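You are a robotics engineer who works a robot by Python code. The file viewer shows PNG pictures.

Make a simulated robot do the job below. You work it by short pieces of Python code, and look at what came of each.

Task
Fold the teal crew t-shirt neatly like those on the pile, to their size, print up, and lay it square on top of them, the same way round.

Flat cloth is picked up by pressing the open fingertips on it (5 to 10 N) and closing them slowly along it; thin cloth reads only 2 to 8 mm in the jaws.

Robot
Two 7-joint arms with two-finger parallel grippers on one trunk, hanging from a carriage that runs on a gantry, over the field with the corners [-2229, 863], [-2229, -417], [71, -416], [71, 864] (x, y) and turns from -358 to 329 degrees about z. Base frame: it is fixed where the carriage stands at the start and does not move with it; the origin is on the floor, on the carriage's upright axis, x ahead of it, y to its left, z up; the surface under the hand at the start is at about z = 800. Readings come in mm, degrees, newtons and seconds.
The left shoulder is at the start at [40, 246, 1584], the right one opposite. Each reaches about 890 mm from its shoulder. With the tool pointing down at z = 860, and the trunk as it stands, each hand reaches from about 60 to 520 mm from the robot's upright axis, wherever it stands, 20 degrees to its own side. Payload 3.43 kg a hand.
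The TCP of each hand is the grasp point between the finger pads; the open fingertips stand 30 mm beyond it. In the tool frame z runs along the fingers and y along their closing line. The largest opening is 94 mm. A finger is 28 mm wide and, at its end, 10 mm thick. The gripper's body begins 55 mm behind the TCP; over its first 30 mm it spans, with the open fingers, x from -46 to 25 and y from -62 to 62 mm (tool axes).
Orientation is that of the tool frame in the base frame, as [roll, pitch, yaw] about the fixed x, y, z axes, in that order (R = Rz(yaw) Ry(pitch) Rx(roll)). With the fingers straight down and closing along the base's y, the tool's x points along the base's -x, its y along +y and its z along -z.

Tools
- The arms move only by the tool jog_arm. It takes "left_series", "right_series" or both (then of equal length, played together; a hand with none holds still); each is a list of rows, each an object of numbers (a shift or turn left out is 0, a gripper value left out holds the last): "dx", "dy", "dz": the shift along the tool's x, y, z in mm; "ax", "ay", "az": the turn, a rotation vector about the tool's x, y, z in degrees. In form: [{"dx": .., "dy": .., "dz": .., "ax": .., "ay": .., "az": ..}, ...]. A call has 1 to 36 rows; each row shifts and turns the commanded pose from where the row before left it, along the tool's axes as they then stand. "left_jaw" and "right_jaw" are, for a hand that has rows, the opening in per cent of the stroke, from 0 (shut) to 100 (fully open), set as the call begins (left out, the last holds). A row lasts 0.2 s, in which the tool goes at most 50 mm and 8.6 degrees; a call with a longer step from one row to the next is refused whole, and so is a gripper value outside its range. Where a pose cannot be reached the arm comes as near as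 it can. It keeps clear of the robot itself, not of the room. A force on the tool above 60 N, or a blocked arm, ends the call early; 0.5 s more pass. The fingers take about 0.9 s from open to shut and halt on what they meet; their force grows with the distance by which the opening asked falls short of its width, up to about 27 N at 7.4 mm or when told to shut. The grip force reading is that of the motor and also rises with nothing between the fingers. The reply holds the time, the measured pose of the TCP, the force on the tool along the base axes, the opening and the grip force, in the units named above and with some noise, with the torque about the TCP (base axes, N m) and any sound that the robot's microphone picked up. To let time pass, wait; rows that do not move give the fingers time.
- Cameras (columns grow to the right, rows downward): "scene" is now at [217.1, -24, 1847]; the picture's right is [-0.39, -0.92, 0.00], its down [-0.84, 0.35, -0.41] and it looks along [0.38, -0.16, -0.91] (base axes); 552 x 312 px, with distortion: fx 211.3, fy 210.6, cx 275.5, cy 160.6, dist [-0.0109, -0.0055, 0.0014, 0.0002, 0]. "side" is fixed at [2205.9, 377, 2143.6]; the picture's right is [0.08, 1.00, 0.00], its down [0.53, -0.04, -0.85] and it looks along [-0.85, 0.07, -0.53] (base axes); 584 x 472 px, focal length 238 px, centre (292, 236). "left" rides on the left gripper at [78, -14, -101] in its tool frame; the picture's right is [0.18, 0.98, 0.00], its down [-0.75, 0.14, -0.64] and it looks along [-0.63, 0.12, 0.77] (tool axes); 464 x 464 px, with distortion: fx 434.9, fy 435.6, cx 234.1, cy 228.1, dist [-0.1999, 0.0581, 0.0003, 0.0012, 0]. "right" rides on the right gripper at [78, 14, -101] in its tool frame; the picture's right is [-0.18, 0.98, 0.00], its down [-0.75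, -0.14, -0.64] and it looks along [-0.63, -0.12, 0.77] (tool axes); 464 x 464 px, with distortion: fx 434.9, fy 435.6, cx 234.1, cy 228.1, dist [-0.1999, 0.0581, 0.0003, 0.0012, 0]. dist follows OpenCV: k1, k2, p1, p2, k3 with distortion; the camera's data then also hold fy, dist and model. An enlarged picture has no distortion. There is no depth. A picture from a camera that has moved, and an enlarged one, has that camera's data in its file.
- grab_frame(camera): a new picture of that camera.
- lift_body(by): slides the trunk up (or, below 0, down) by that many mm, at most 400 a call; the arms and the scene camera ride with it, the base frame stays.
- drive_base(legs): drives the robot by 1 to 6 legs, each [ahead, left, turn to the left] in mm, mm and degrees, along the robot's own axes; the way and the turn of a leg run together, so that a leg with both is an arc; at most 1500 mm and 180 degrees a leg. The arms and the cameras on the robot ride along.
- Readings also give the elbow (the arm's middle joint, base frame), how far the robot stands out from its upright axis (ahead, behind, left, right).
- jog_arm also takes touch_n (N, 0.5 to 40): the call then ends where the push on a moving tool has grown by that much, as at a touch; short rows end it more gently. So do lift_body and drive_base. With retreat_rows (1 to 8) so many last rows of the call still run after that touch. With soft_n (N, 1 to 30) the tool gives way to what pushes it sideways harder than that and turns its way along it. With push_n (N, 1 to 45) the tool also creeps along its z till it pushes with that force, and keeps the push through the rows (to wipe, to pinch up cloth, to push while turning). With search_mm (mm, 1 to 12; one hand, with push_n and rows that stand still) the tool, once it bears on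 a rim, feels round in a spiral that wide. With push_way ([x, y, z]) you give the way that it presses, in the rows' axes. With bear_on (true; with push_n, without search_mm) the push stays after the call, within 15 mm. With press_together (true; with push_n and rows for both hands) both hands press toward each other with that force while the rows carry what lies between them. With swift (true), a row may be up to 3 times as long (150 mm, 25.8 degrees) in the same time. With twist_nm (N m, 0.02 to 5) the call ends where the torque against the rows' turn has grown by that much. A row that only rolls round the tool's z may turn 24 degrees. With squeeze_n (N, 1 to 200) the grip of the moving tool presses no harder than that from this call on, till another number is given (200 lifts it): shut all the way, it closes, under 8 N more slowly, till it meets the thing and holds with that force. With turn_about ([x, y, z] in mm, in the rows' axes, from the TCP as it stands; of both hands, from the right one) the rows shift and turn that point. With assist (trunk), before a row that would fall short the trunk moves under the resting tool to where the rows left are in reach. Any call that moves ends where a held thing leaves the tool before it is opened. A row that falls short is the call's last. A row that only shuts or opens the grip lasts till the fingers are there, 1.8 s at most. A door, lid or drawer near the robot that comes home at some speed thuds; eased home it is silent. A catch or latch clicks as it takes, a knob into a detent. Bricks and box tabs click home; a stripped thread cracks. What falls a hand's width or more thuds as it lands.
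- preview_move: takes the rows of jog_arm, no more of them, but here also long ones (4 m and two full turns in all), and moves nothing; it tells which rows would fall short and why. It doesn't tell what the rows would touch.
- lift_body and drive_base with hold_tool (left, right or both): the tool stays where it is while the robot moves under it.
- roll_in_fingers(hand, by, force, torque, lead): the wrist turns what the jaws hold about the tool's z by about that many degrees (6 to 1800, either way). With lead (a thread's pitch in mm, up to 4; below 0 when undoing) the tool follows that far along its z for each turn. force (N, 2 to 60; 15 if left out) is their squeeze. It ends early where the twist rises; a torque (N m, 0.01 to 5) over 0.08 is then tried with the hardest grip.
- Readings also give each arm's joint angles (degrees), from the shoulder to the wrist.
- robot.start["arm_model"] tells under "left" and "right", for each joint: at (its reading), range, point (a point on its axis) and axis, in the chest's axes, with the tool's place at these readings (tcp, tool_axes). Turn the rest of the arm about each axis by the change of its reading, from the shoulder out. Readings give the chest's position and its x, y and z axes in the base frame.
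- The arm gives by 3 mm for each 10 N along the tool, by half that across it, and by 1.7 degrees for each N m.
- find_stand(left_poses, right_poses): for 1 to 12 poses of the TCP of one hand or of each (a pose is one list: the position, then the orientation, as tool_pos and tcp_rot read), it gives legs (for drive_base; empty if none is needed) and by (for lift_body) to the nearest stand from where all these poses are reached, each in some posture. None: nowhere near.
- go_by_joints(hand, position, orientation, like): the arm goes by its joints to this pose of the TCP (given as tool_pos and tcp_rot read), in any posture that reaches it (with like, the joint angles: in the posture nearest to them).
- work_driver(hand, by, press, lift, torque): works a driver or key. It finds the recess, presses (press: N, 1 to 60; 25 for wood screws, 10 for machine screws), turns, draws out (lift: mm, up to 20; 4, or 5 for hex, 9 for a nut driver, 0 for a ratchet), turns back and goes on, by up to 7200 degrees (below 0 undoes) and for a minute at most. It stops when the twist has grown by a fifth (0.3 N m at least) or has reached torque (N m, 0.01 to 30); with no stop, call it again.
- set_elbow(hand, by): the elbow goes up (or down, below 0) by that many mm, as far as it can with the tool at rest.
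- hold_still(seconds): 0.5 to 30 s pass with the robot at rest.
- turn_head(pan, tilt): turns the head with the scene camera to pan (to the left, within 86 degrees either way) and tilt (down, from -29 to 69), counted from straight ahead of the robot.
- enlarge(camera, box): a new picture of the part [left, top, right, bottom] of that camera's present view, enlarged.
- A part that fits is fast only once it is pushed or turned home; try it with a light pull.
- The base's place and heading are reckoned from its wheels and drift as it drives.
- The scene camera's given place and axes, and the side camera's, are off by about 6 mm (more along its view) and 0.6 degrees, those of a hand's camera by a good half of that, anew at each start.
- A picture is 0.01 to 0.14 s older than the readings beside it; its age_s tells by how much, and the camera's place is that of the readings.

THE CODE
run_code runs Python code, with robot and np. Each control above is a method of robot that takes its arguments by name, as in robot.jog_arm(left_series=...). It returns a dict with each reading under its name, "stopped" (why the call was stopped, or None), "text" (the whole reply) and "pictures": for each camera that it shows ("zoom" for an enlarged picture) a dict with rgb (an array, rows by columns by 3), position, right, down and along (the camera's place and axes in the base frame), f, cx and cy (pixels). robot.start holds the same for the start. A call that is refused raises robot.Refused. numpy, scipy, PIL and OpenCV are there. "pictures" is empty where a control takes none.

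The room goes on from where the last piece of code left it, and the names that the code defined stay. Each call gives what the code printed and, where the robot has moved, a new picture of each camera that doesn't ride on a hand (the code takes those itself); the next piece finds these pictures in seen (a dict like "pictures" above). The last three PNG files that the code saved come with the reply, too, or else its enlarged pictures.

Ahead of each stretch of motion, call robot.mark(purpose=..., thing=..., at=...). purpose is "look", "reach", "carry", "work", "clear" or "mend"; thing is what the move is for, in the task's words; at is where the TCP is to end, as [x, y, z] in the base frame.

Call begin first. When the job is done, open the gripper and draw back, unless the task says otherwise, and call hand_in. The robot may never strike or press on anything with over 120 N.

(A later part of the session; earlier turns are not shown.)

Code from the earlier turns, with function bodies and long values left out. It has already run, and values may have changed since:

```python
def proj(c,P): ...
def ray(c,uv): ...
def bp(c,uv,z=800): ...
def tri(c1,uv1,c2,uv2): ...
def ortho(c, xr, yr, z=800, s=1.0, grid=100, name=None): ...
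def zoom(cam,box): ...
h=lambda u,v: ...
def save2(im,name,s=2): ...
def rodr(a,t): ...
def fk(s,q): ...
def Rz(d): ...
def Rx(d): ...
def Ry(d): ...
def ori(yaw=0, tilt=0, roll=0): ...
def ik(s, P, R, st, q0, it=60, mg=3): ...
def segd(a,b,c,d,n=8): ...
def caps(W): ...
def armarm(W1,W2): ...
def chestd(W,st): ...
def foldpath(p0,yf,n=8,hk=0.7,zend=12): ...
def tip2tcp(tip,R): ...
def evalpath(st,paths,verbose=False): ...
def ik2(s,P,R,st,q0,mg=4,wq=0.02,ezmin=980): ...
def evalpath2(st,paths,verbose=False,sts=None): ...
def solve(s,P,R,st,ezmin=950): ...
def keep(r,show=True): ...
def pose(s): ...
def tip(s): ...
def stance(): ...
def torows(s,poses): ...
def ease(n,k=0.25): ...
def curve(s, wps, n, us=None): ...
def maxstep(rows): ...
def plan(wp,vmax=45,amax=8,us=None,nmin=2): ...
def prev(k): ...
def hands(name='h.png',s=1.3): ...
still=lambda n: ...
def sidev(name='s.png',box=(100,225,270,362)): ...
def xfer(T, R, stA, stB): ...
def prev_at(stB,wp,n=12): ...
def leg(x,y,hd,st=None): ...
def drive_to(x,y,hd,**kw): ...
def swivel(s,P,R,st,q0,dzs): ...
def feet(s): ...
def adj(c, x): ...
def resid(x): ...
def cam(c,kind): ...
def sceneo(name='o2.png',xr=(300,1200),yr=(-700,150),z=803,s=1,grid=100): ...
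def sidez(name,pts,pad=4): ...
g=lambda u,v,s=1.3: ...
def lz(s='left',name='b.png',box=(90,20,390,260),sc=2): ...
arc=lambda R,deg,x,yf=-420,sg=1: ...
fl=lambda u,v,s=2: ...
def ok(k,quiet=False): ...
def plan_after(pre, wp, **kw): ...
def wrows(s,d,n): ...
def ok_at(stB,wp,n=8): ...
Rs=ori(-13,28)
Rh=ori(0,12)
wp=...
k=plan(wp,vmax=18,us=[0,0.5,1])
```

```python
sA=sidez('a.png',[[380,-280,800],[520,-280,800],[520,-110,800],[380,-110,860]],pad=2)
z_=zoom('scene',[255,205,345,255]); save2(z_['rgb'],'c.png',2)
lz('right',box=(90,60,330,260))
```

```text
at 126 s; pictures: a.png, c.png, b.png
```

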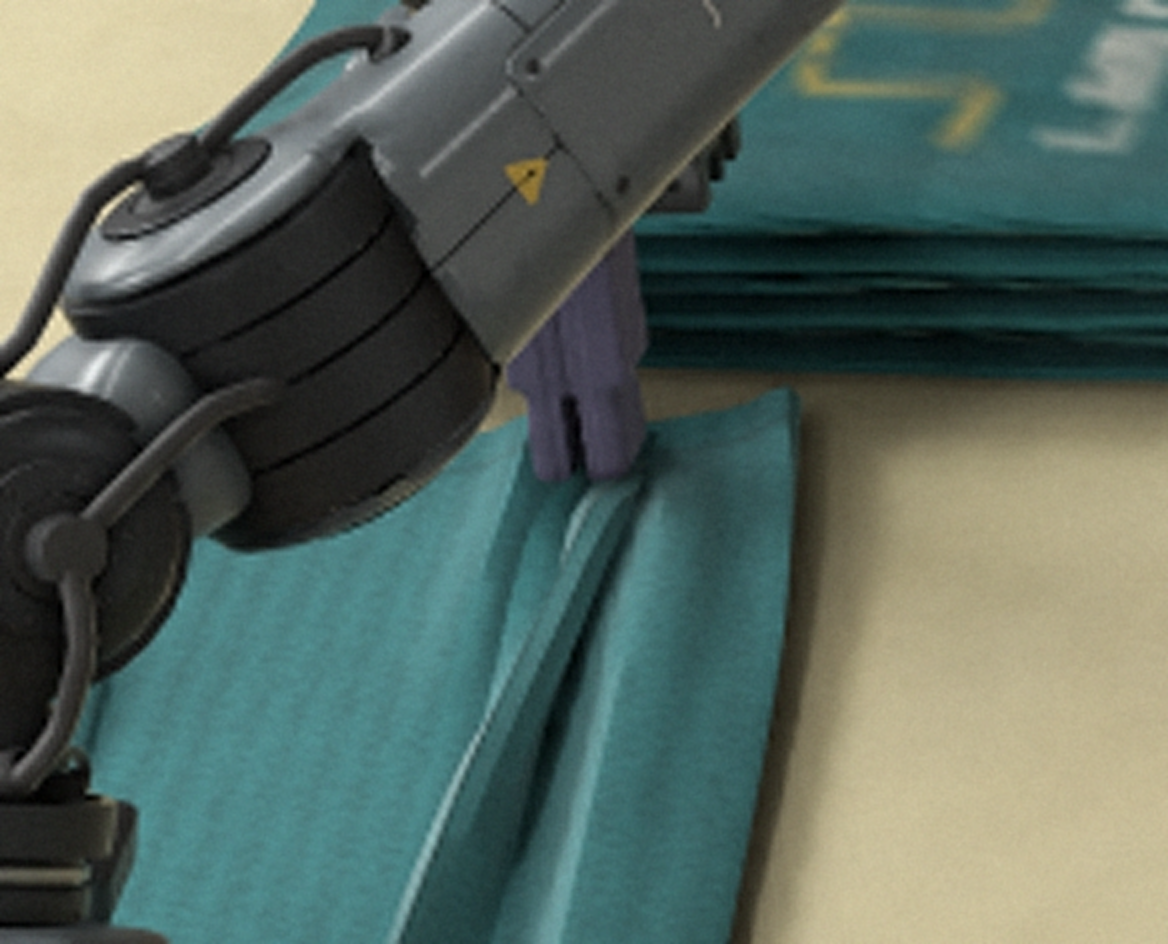

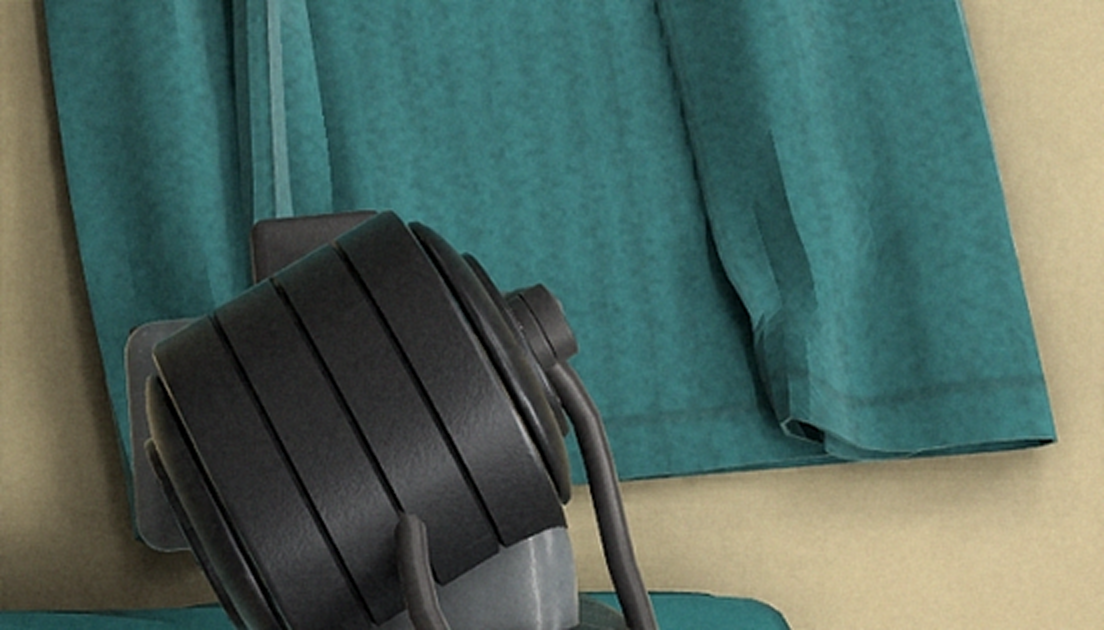

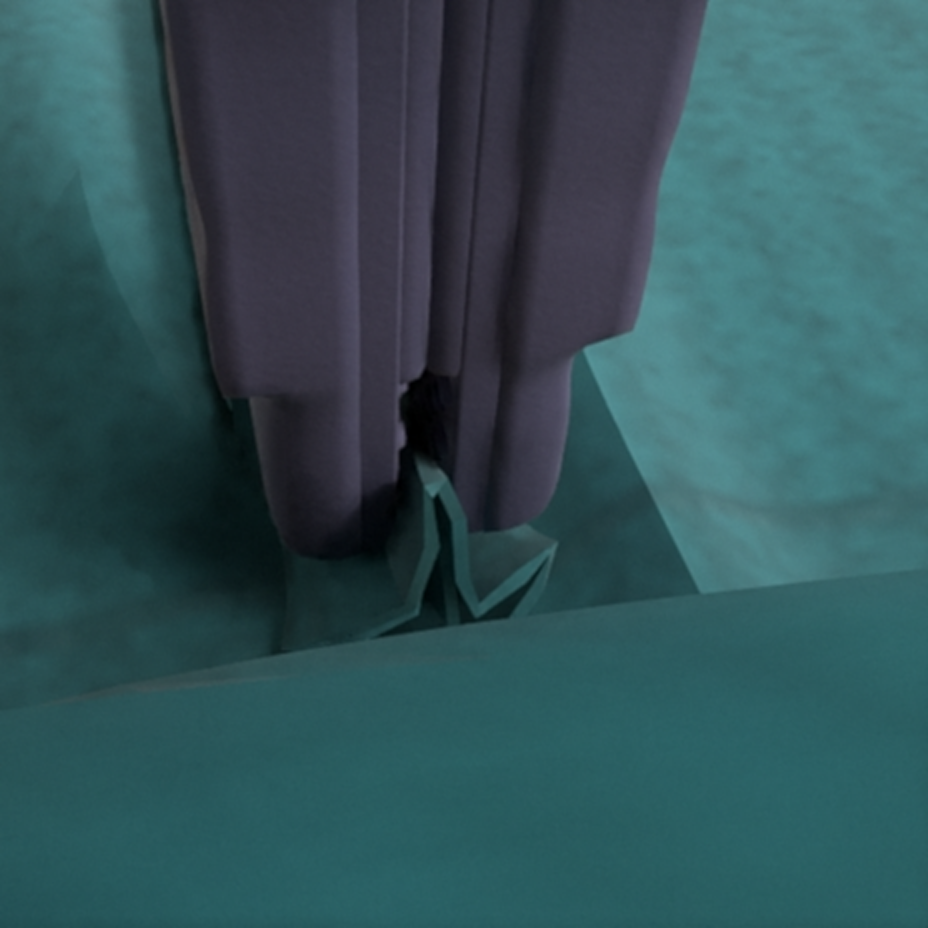

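```python
robot.mark(purpose='clear',thing='teal crew t-shirt (let go of left hem corner)',at=[430,-300,900])
k=plan({'right':[([419,-193,814.5],Rh)]},vmax=6)
if ok(k): r=keep(robot.jog_arm(**k))
pre={'right':wrows('right',[0,-8,4],4)}
k=plan_after(pre,{'right':[([419,-235,819],Rh),([419,-262,822],Rh),([430,-290,880],ori(0,14))]},vmax=16)
if ok(k): r=keep(robot.jog_arm(**k,right_jaw=32))
sA=sidez('a.png',[[400,-420,800],[1100,-420,800],[1100,-50,800],[800,-100,1000],[400,-100,900]])
zz=sceneo()
Rr=robot.grab_frame(camera='right')['pictures']['right']; save2(Rr['rgb'][::-1,::-1].copy(),'b.png',1.6)
```

```text
rows 3 every row is in reach
stopped: None t 126.5 base [66.2, -95.9, -29.7] chest [67.2, -96.0, 1303.4]
  left tip [ 924.1 -252.4  905.4] rot [179.8, 38.1, 165.8] F [1.6, -0.4, 0.3] w 2.2 g 8.3 q [ 56.   8. -23.  33.  -8. -50.  38.] el [498.0, -17.0, 1138.0]
  right tip [ 419.  -193.2  814.4] rot [-179.6, 12.0, 180.0] F [-0.3, -1.9, -0.4] w 3.2 g 27.2 q [  7.  -1. -52. 100.  -4. -94.  26.] el [45.0, -332.0, 970.0]
rows 16 every row is in reach
stopped: None t 130.3 base [66.2, -95.9, -29.7] chest [67.2, -96.1, 1303.5]
  left tip [ 924.2 -252.4  905.4] rot [179.8, 38.1, 165.8] F [0.7, -0.5, 0.2] w 2.2 g 7.8 q [ 56.   8. -23.  33.  -8. -50.  38.] el [499.0, -17.0, 1138.0]
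  right tip [ 430.1 -290.2  879.6] rot [179.7, 13.9, 179.9] F [0.7, 0.4, -2.4] w 30.3 g 0.1 q [   4.   -4.  -33.  110.   -8. -101.   11.] el [39.0, -320.0, 969.0]
at 131 s; pictures: scene, side, a.png, o2.png, b.png
```

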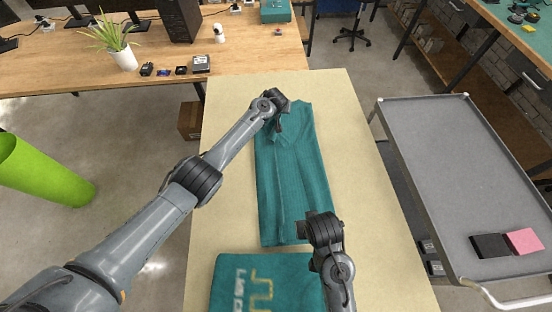

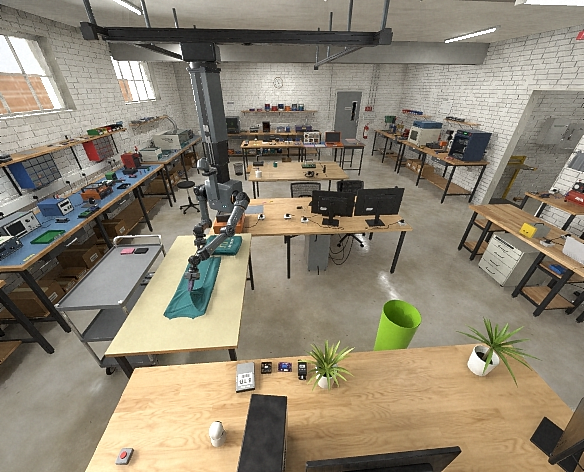

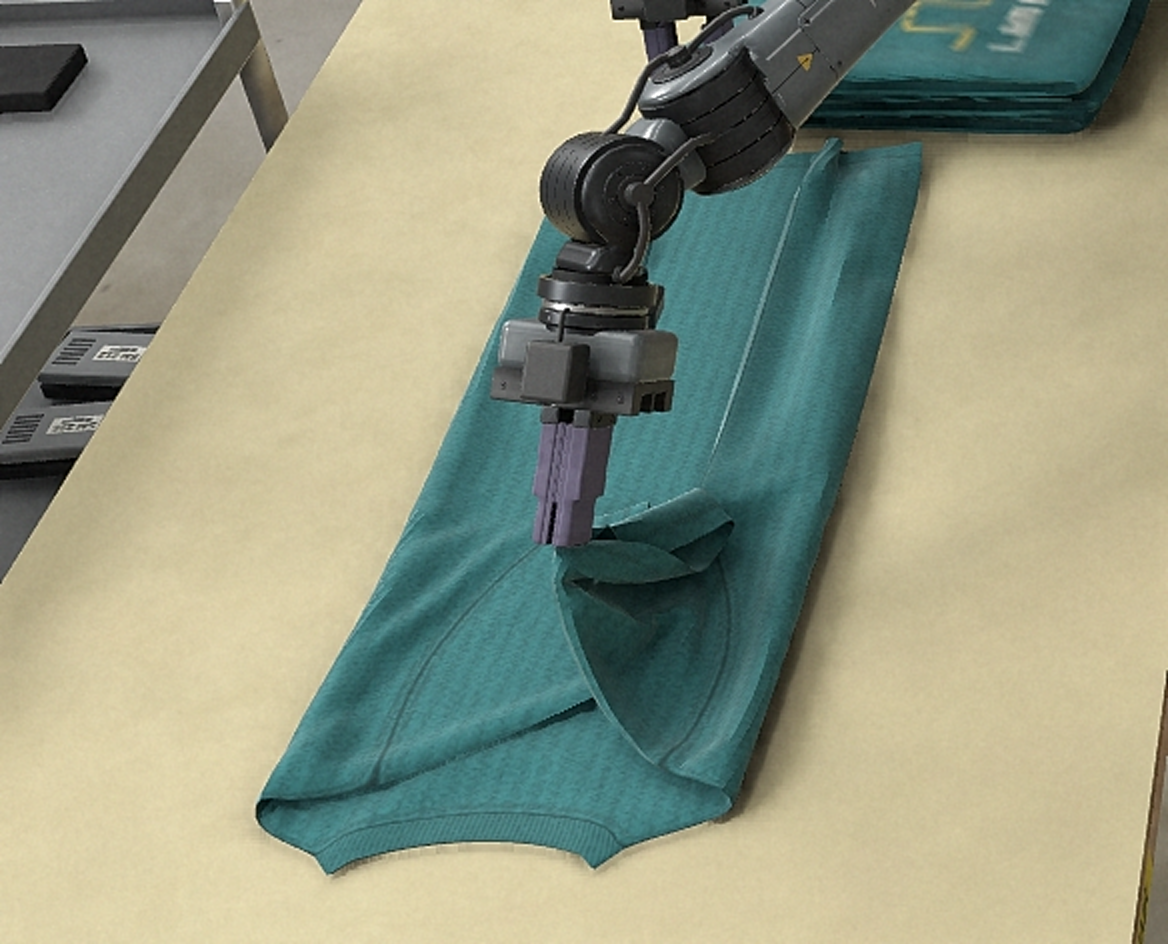

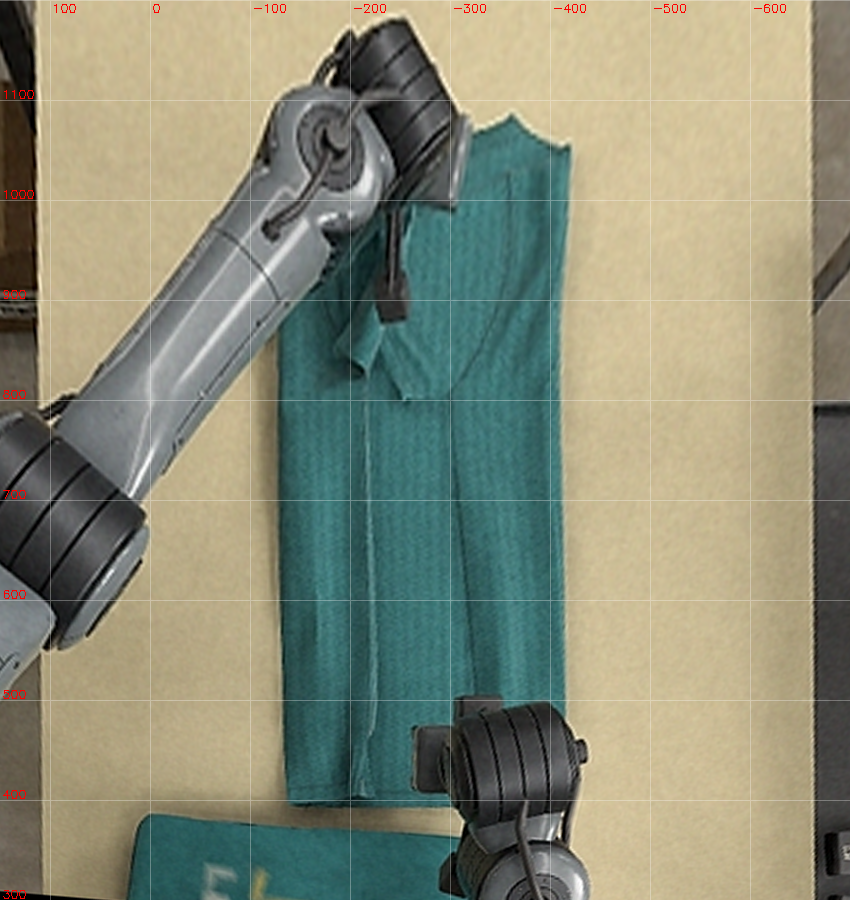

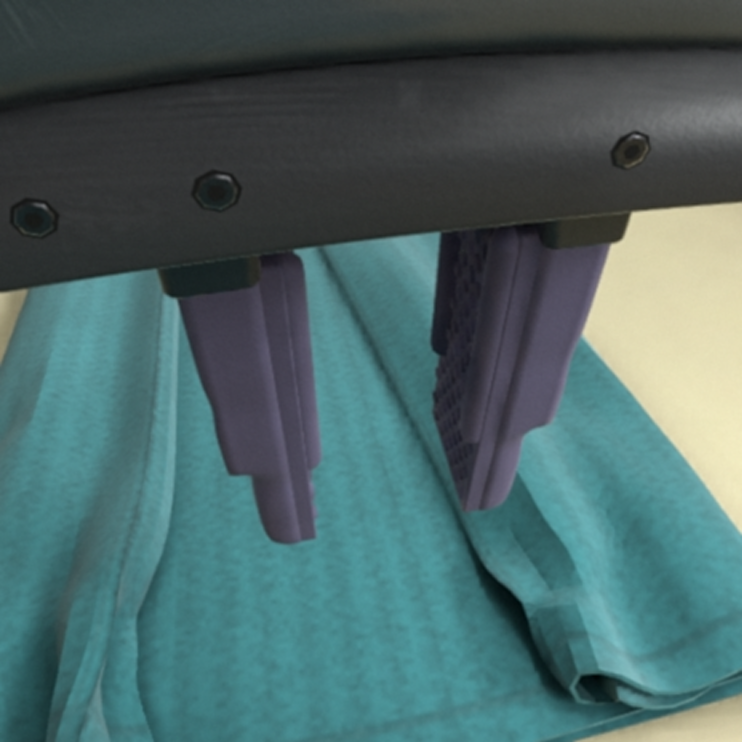

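```python
robot.mark(purpose='work',thing='teal crew t-shirt (lay left sleeve down)',at=[905,-328,852])
st=stance()
r=keep(drive_to(st[0]-1,-272,st[3],hold_tool='left'))
k=plan({'left':[([924,-290,868],ori(-12,36,3)),([924,-325,836],ori(-10,35,6))]},vmax=18)
if ok(k): r=keep(robot.jog_arm(**k))
sA=sidez('a.png',[[400,-420,800],[1100,-420,800],[1100,-50,800],[800,-100,900],[400,-100,850]])
zz=sceneo()
L=robot.grab_frame(camera='left')['pictures']['left']; save2(L['rgb'][::-1,::-1].copy(),'b.png',1.6)
```

```text
stopped: None t 134.7 base [65.5, -272.1, -30.0] chest [66.5, -271.8, 1303.5]
  left tip [ 925.  -252.5  905.1] rot [179.8, 38.0, 165.7] F [0.6, -1.3, -1.3] w 2.2 g 8.1 q [ 36.  23.  -4.  61. -26. -57.  39.] el [471.0, -68.0, 1070.0]
  right tip [ 429.3 -465.6  879.1] rot [179.7, 13.8, 179.9] F [-0.7, -0.7, -0.7] w 30.3 g 0.1 q [   4.   -4.  -33.  110.   -8. -101.   11.] el [38.0, -496.0, 969.0]
rows 7 every row is in reach
stopped: None t 137.2 base [65.5, -272.2, -30.0] chest [66.5, -272.2, 1303.5]
  left tip [ 924.4 -325.7  835.4] rot [172.7, 33.6, 166.1] F [-0.3, 0.0, 0.0] w 2.2 g 8.6 q [ 50.  14. -23.  32.  -7. -50.  36.] el [495.0, -155.0, 1113.0]
  right tip [ 429.3 -466.1  879.1] rot [179.7, 13.8, 179.9] F [-1.2, -0.3, -0.3] w 30.3 g 0.0 q [   4.   -4.  -33.  110.   -8. -101.   11.] el [38.0, -496.0, 969.0]
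at 137 s; pictures: scene, side, a.png, o2.png, b.png
```

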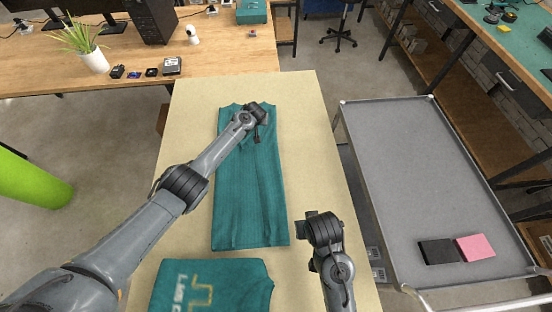

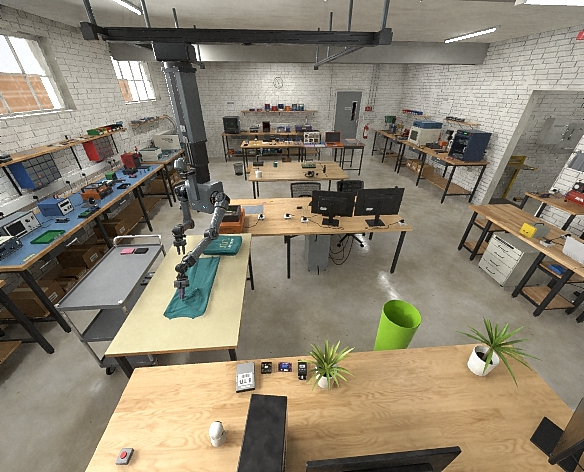

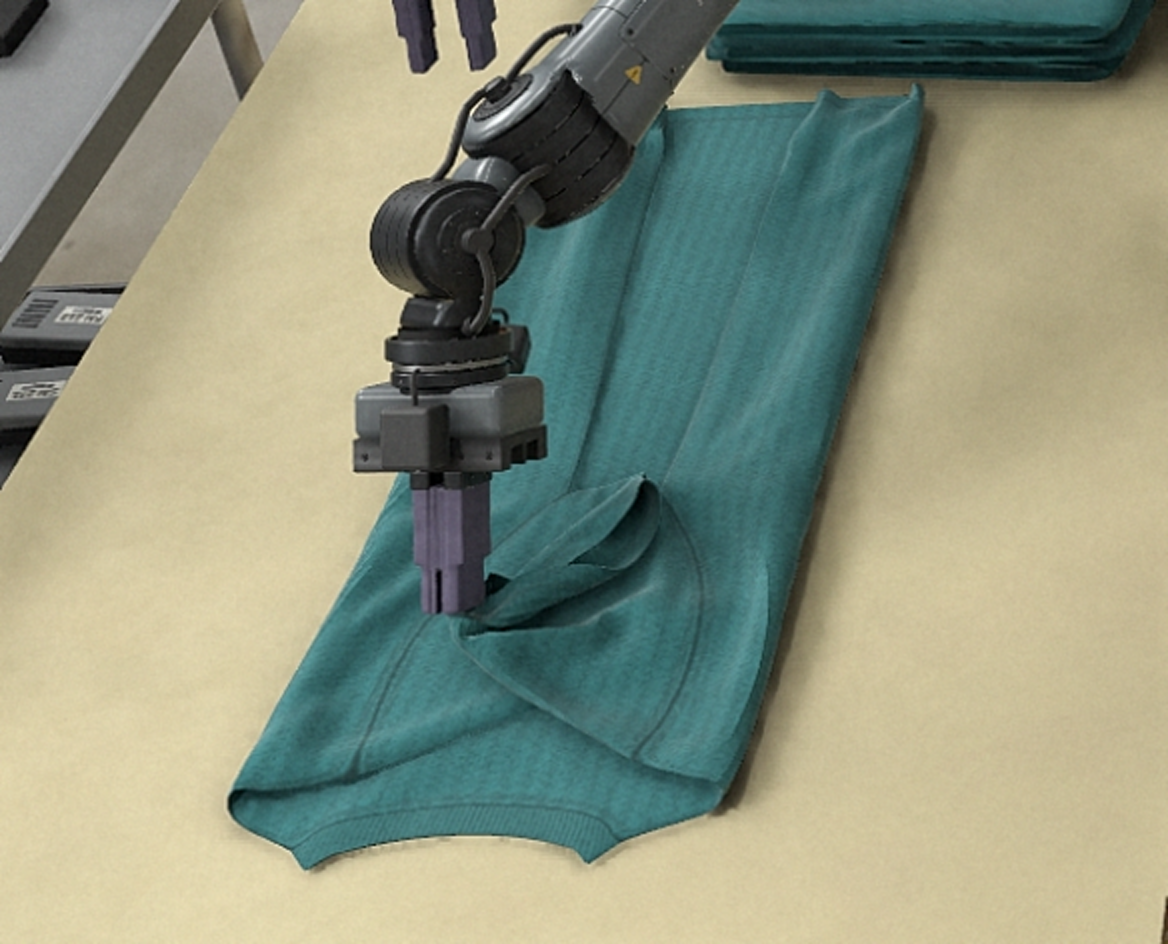

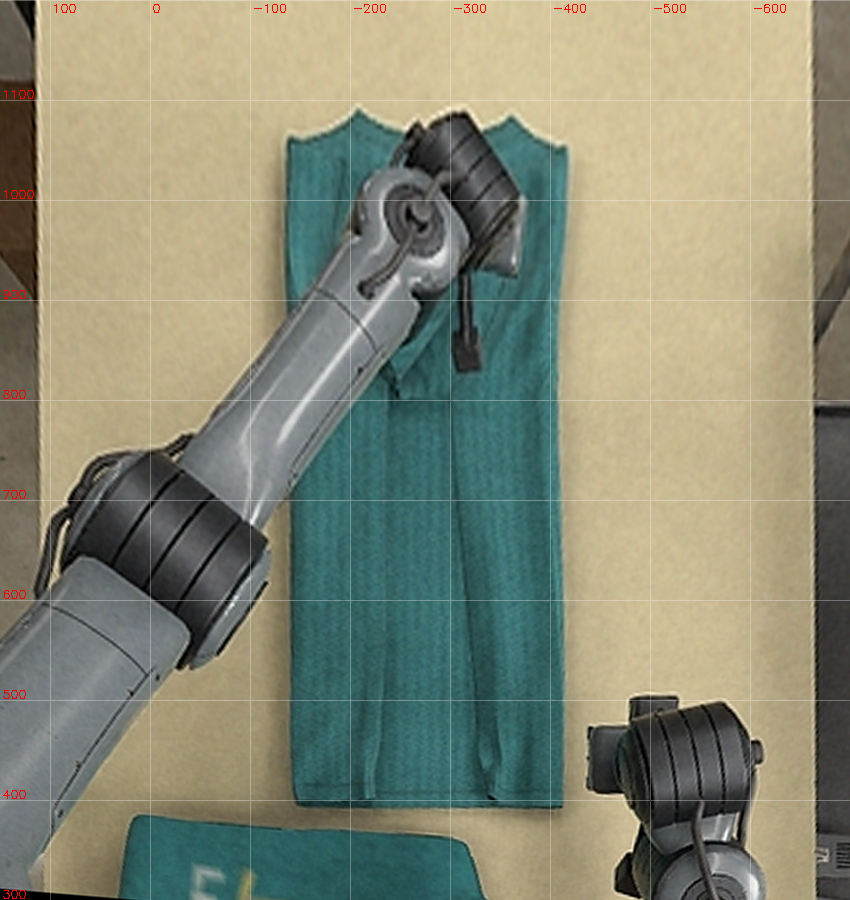

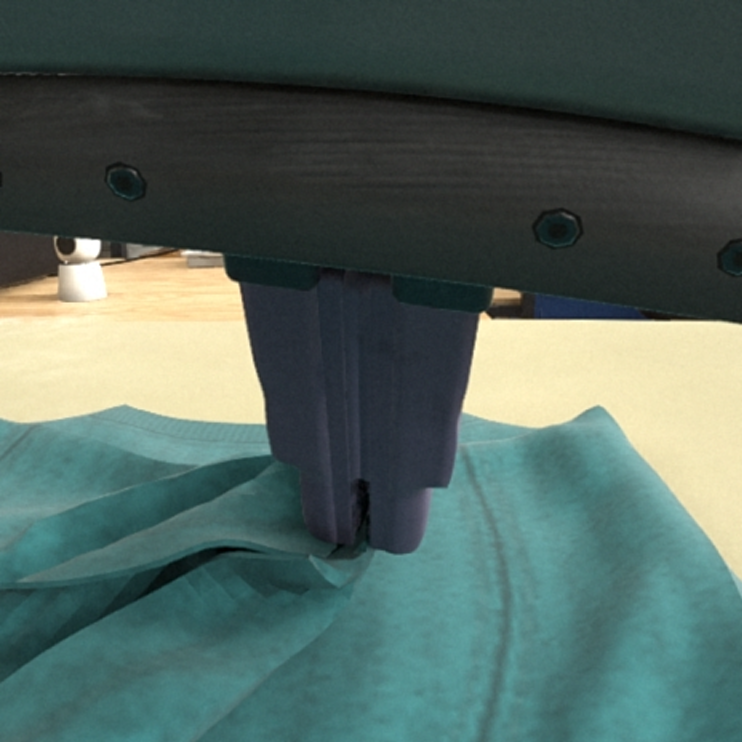

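```python
robot.mark(purpose='clear',thing='teal crew t-shirt (let go of left sleeve)',at=[895,-355,855])
k={'left_series':wrows('left',[-4,-12,-3],4)+wrows('left',[-8,-22,0],3)}
if ok(k): r=keep(robot.jog_arm(**k,left_jaw=28))
sA=sidez('a.png',[[750,-420,800],[1100,-420,800],[1100,-120,800],[750,-120,900]])
L=robot.grab_frame(camera='left')['pictures']['left']; save2(L['rgb'][::-1,::-1].copy(),'b.png',1.6)
```

```text
rows 7 every row is in reach
stopped: None t 139.2 base [65.5, -272.2, -30.0] chest [66.6, -272.3, 1303.5]
  left tip [ 912.5 -359.3  832.8] rot [172.7, 33.6, 166.1] F [0.3, -2.5, -0.9] w 26.2 g 0.2 q [ 52.  10. -25.  29.  -4. -50.  36.] el [491.0, -178.0, 1118.0]
  right tip [ 429.5 -466.3  879.2] rot [179.7, 13.8, 179.9] F [-0.9, -0.1, 0.3] w 30.3 g 0.0 q [   4.   -4.  -33.  110.   -8. -101.   11.] el [38.0, -496.0, 969.0]
at 139 s; pictures: scene, side, a.png, b.png
```

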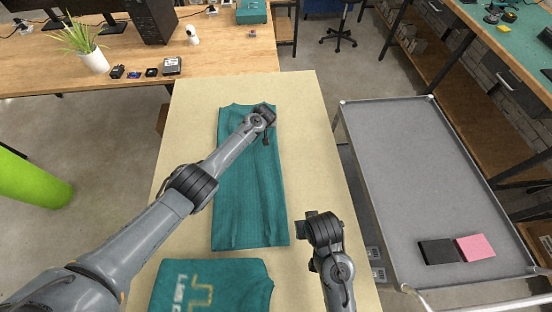

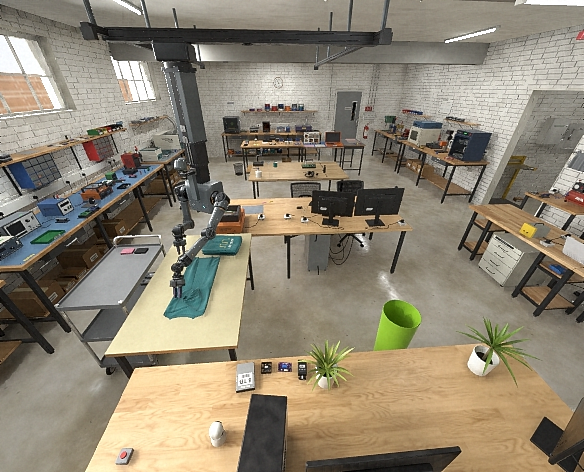

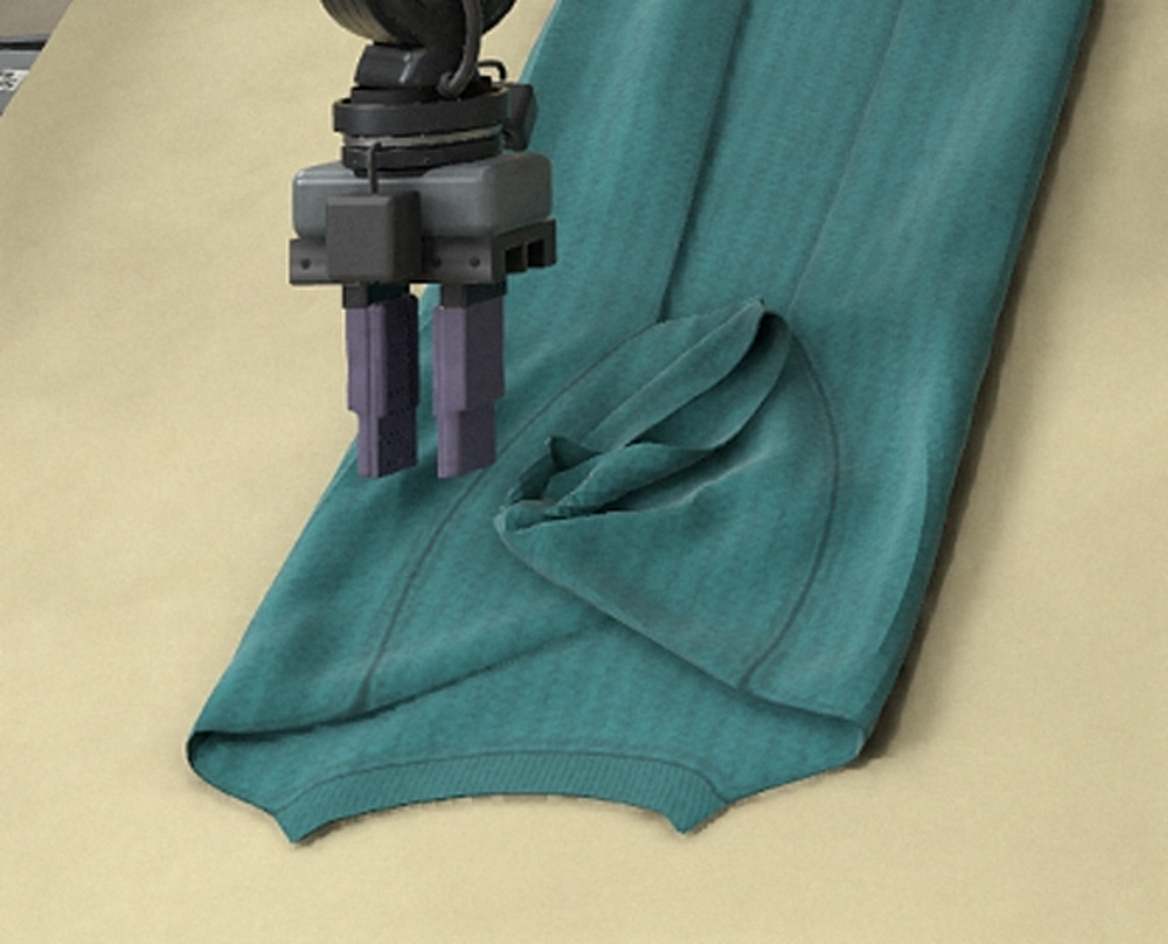

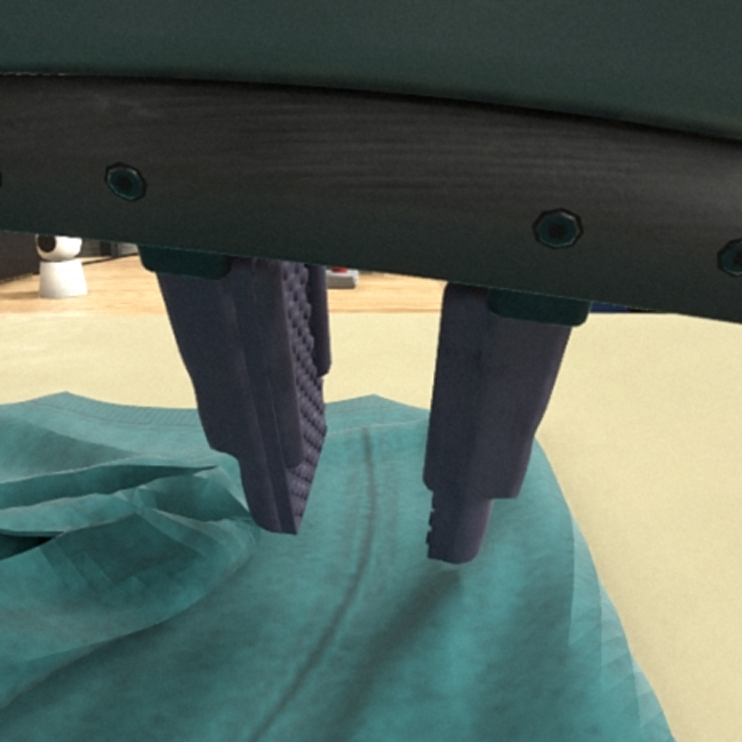

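```python
robot.mark(purpose='work',thing='teal crew t-shirt (smooth left cuff flat)',at=[825,-335,850])
Rb=ori(-30,24)
k=plan({'left':[([905,-335,868],ori(-20,30,3)),([912,-245,868],ori(-28,26)),([912,-222,826],Rb)]},vmax=32)
if ok(k): r=keep(robot.jog_arm(**k,left_jaw=4))
sB=sidez('c.png',[[750,-420,800],[1100,-420,800],[1100,-120,800],[750,-120,900]])
L=robot.grab_frame(camera='left')['pictures']['left']; save2(L['rgb'][::-1,::-1].copy(),'b.png',1.6)
```

```text
rows 9 every row is in reach
stopped: None t 141.4 base [65.5, -272.2, -30.0] chest [66.4, -272.1, 1303.5]
  left tip [ 912.4 -221.7  825.8] rot [-179.8, 24.3, 150.1] F [-0.3, -0.9, 0.1] w 4.4 g 0.0 q [ 47.  24.   1.  32. -36. -51.  19.] el [508.0, -85.0, 1116.0]
  right tip [ 429.2 -466.1  879.1] rot [179.7, 13.8, 179.9] F [1.0, -1.1, 0.7] w 30.3 g 0.1 q [   4.   -4.  -33.  110.   -8. -101.   11.] el [38.0, -496.0, 969.0]
at 141 s; pictures: scene, side, c.png, b.png
```

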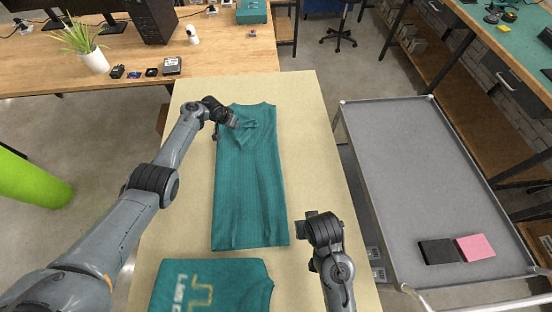

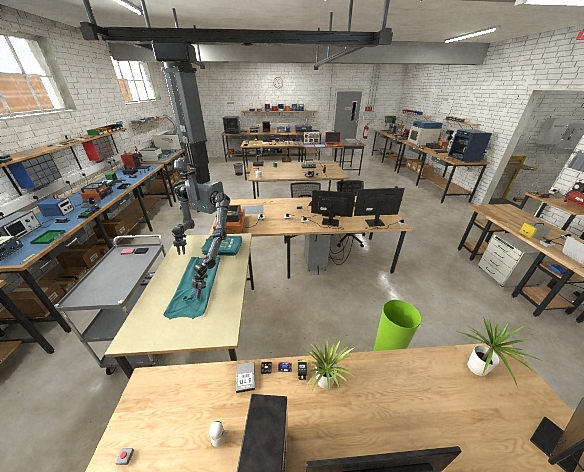

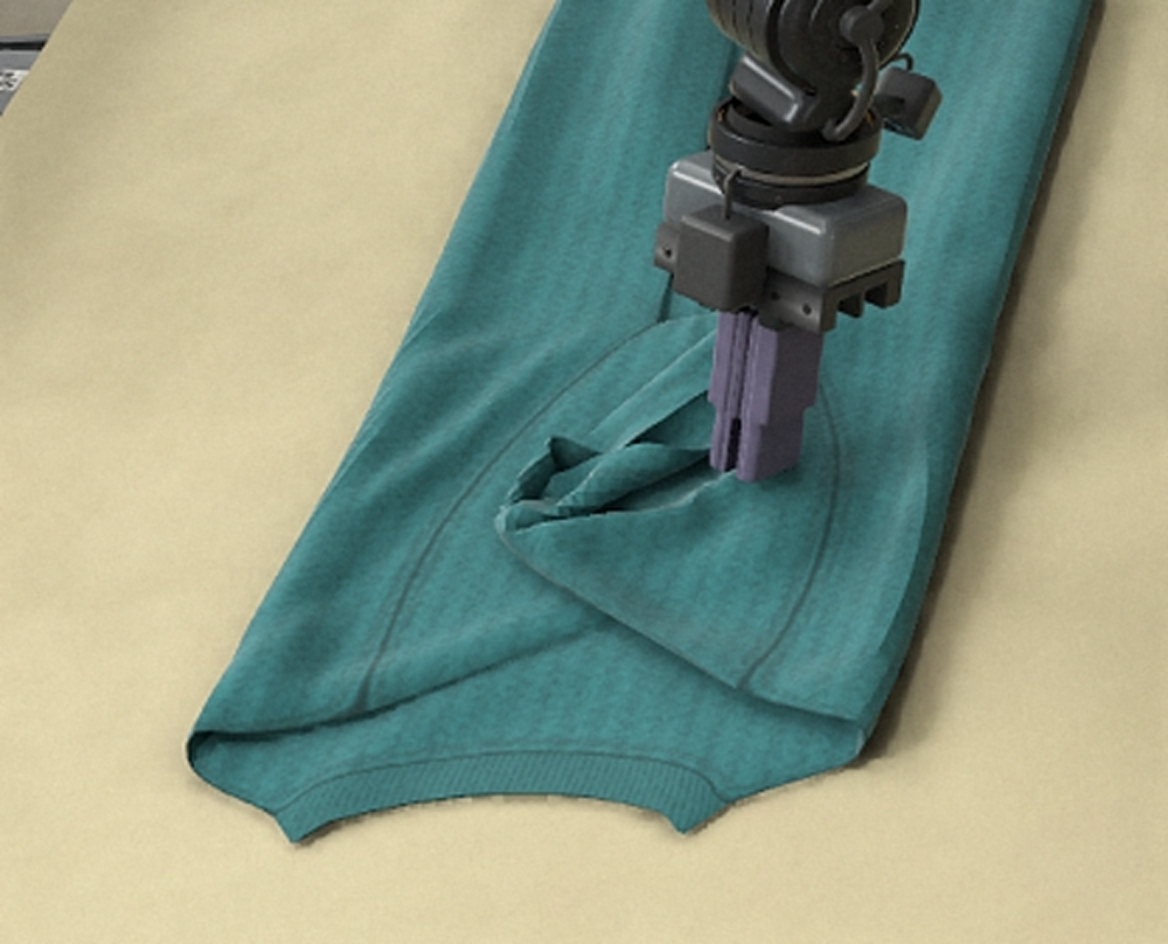

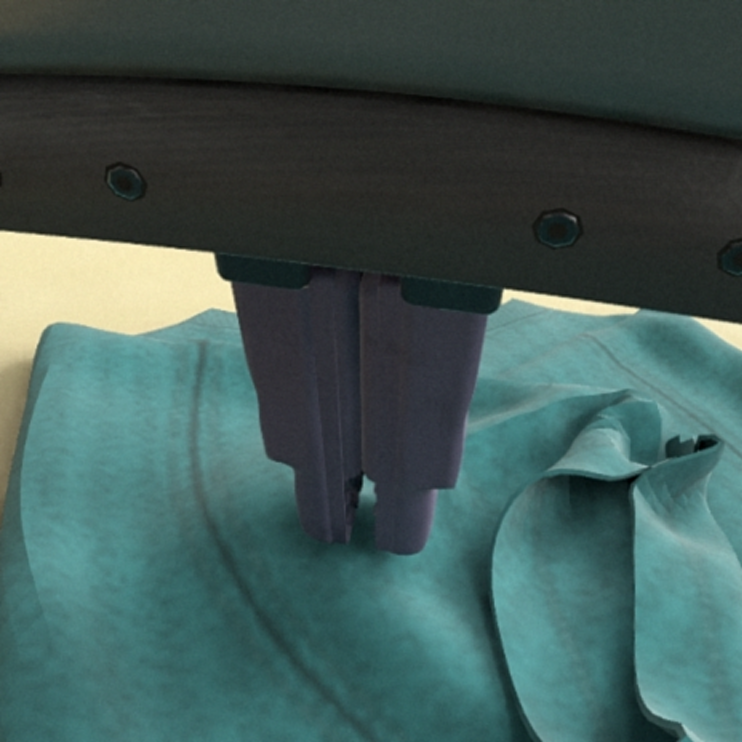

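```python
k=plan({'left':[([890,-256,824],Rb),([852,-318,824],Rb),([830,-345,845],Rb),([790,-330,890],ori(-22,18))]},vmax=20)
if ok(k): r=keep(robot.jog_arm(**k))
sB=sidez('c.png',[[750,-420,800],[1100,-420,800],[1100,-120,800],[750,-120,900]])
L=robot.grab_frame(camera='left')['pictures']['left']; save2(L['rgb'][::-1,::-1].copy(),'b.png',1.6)
zz=sceneo()
```

```text
rows 18 every row is in reach
stopped: None t 145.4 base [65.5, -272.2, -30.0] chest [66.5, -272.2, 1303.7]
  left tip [ 789.5 -329.8  889.8] rot [-179.9, 17.9, 157.8] F [-0.2, -0.3, -1.5] w 4.1 g 0.1 q [ 33.   7.   8.  71. -46. -86.  43.] el [430.0, -142.0, 1041.0]
  right tip [ 429.4 -466.2  879.2] rot [179.7, 13.8, 179.9] F [1.2, 0.0, 0.6] w 30.3 g 0.1 q [   4.   -4.  -33.  110.   -8. -101.   11.] el [38.0, -496.0, 969.0]
at 145 s; pictures: scene, side, c.png, b.png, o2.png
```

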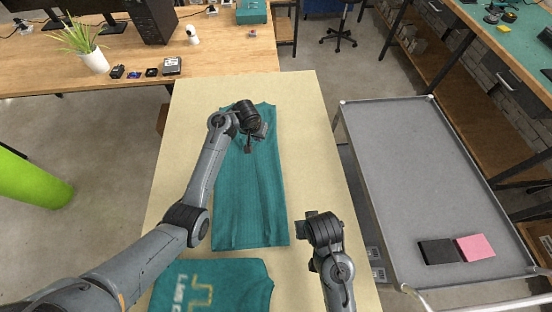

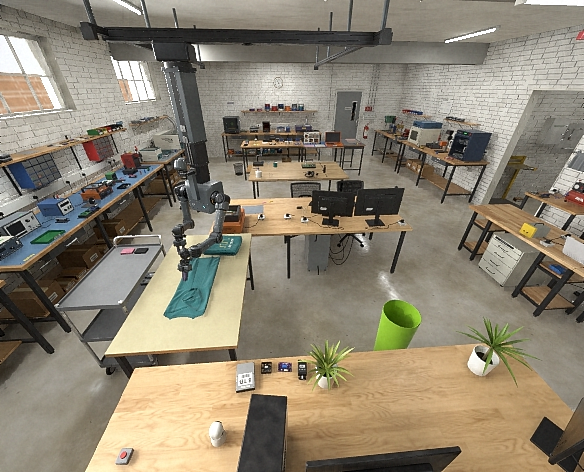

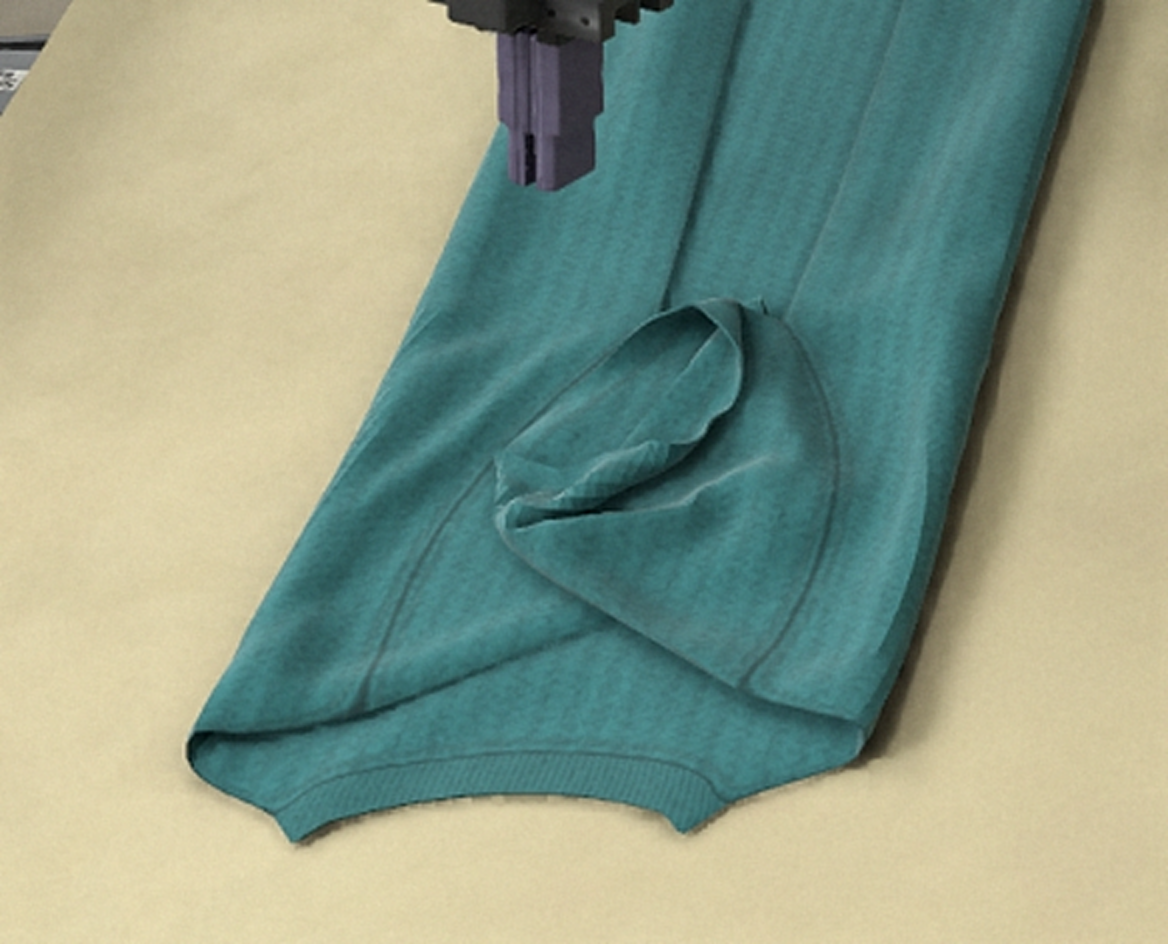

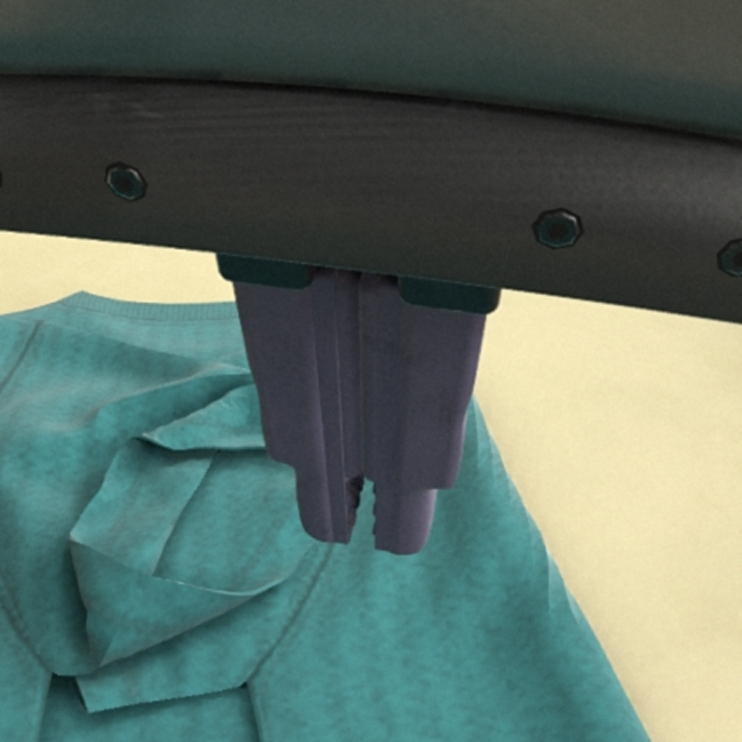

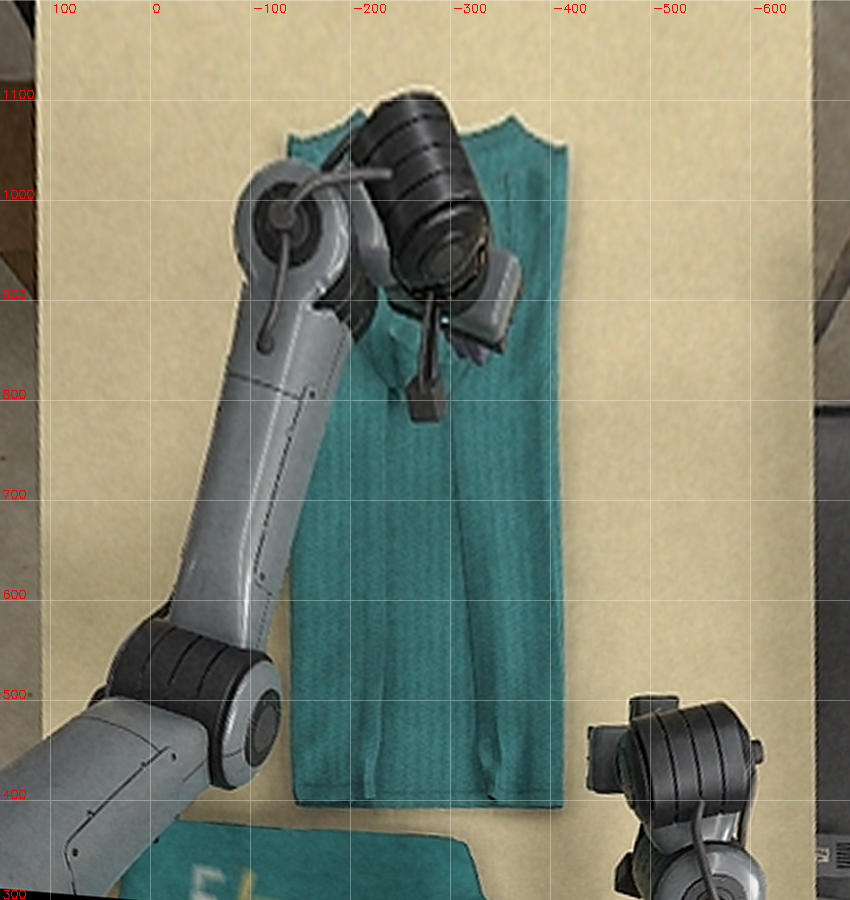

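```python
fl=lambda u,v,s=2:(463-((u+.5)/s-.5),463-((v+.5)/s-.5))
def epi(c1,uv1,c2,zs=(805,815,825,835,845,855)):
    for z in zs:
        P_=bp(c1,uv1,z)[0]; print('  ',P_.round(0),(proj(c2,P_)*2+.5).round(0))
for n,u in [('corner',(72,535)),('lipkink',(140,437)),('mid',(155,577)),('lowcorner',(285,585))]:
    print(n); epi(L,fl(*u,1.6),sB)
z_=zoom('left',[240,0,464,230]); save2(z_['rgb'][::-1,::-1].copy(),'b.png',2)
sA=sidez('a.png',[[790,-360,800],[960,-360,800],[960,-200,800],[790,-200,850]],pad=1)
```

```text
corner
   [ 870. -242.  805.] [746. 430.]
   [ 860. -245.  815.] [741. 398.]
   [ 850. -248.  825.] [735. 366.]
   [ 840. -252.  835.] [729. 334.]
   [ 829. -255.  845.] [724. 302.]
   [ 819. -258.  855.] [718. 270.]
lipkink
   [ 927. -265.  805.] [659. 529.]
   [ 914. -266.  815.] [658. 491.]
   [ 901. -268.  825.] [658. 452.]
   [ 887. -270.  835.] [657. 414.]
   [ 874. -272.  845.] [656. 375.]
   [ 861. -274.  855.] [655. 338.]
mid
   [ 847. -273.  805.] [690. 395.]
   [ 838. -275.  815.] [687. 365.]
   [ 829. -276.  825.] [685. 335.]
   [ 820. -278.  835.] [682. 305.]
   [ 811. -279.  845.] [680. 275.]
   [ 802. -281.  855.] [677. 245.]
lowcorner
   [ 837. -317.  805.] [596. 385.]
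   [ 829. -317.  815.] [599. 355.]
   [ 820. -316.  825.] [601. 326.]
   [ 812. -315.  835.] [604. 297.]
   [ 804. -314.  845.] [607. 267.]
   [ 795. -313.  855.] [609. 238.]
at 145 s; pictures: b.png, a.png
```

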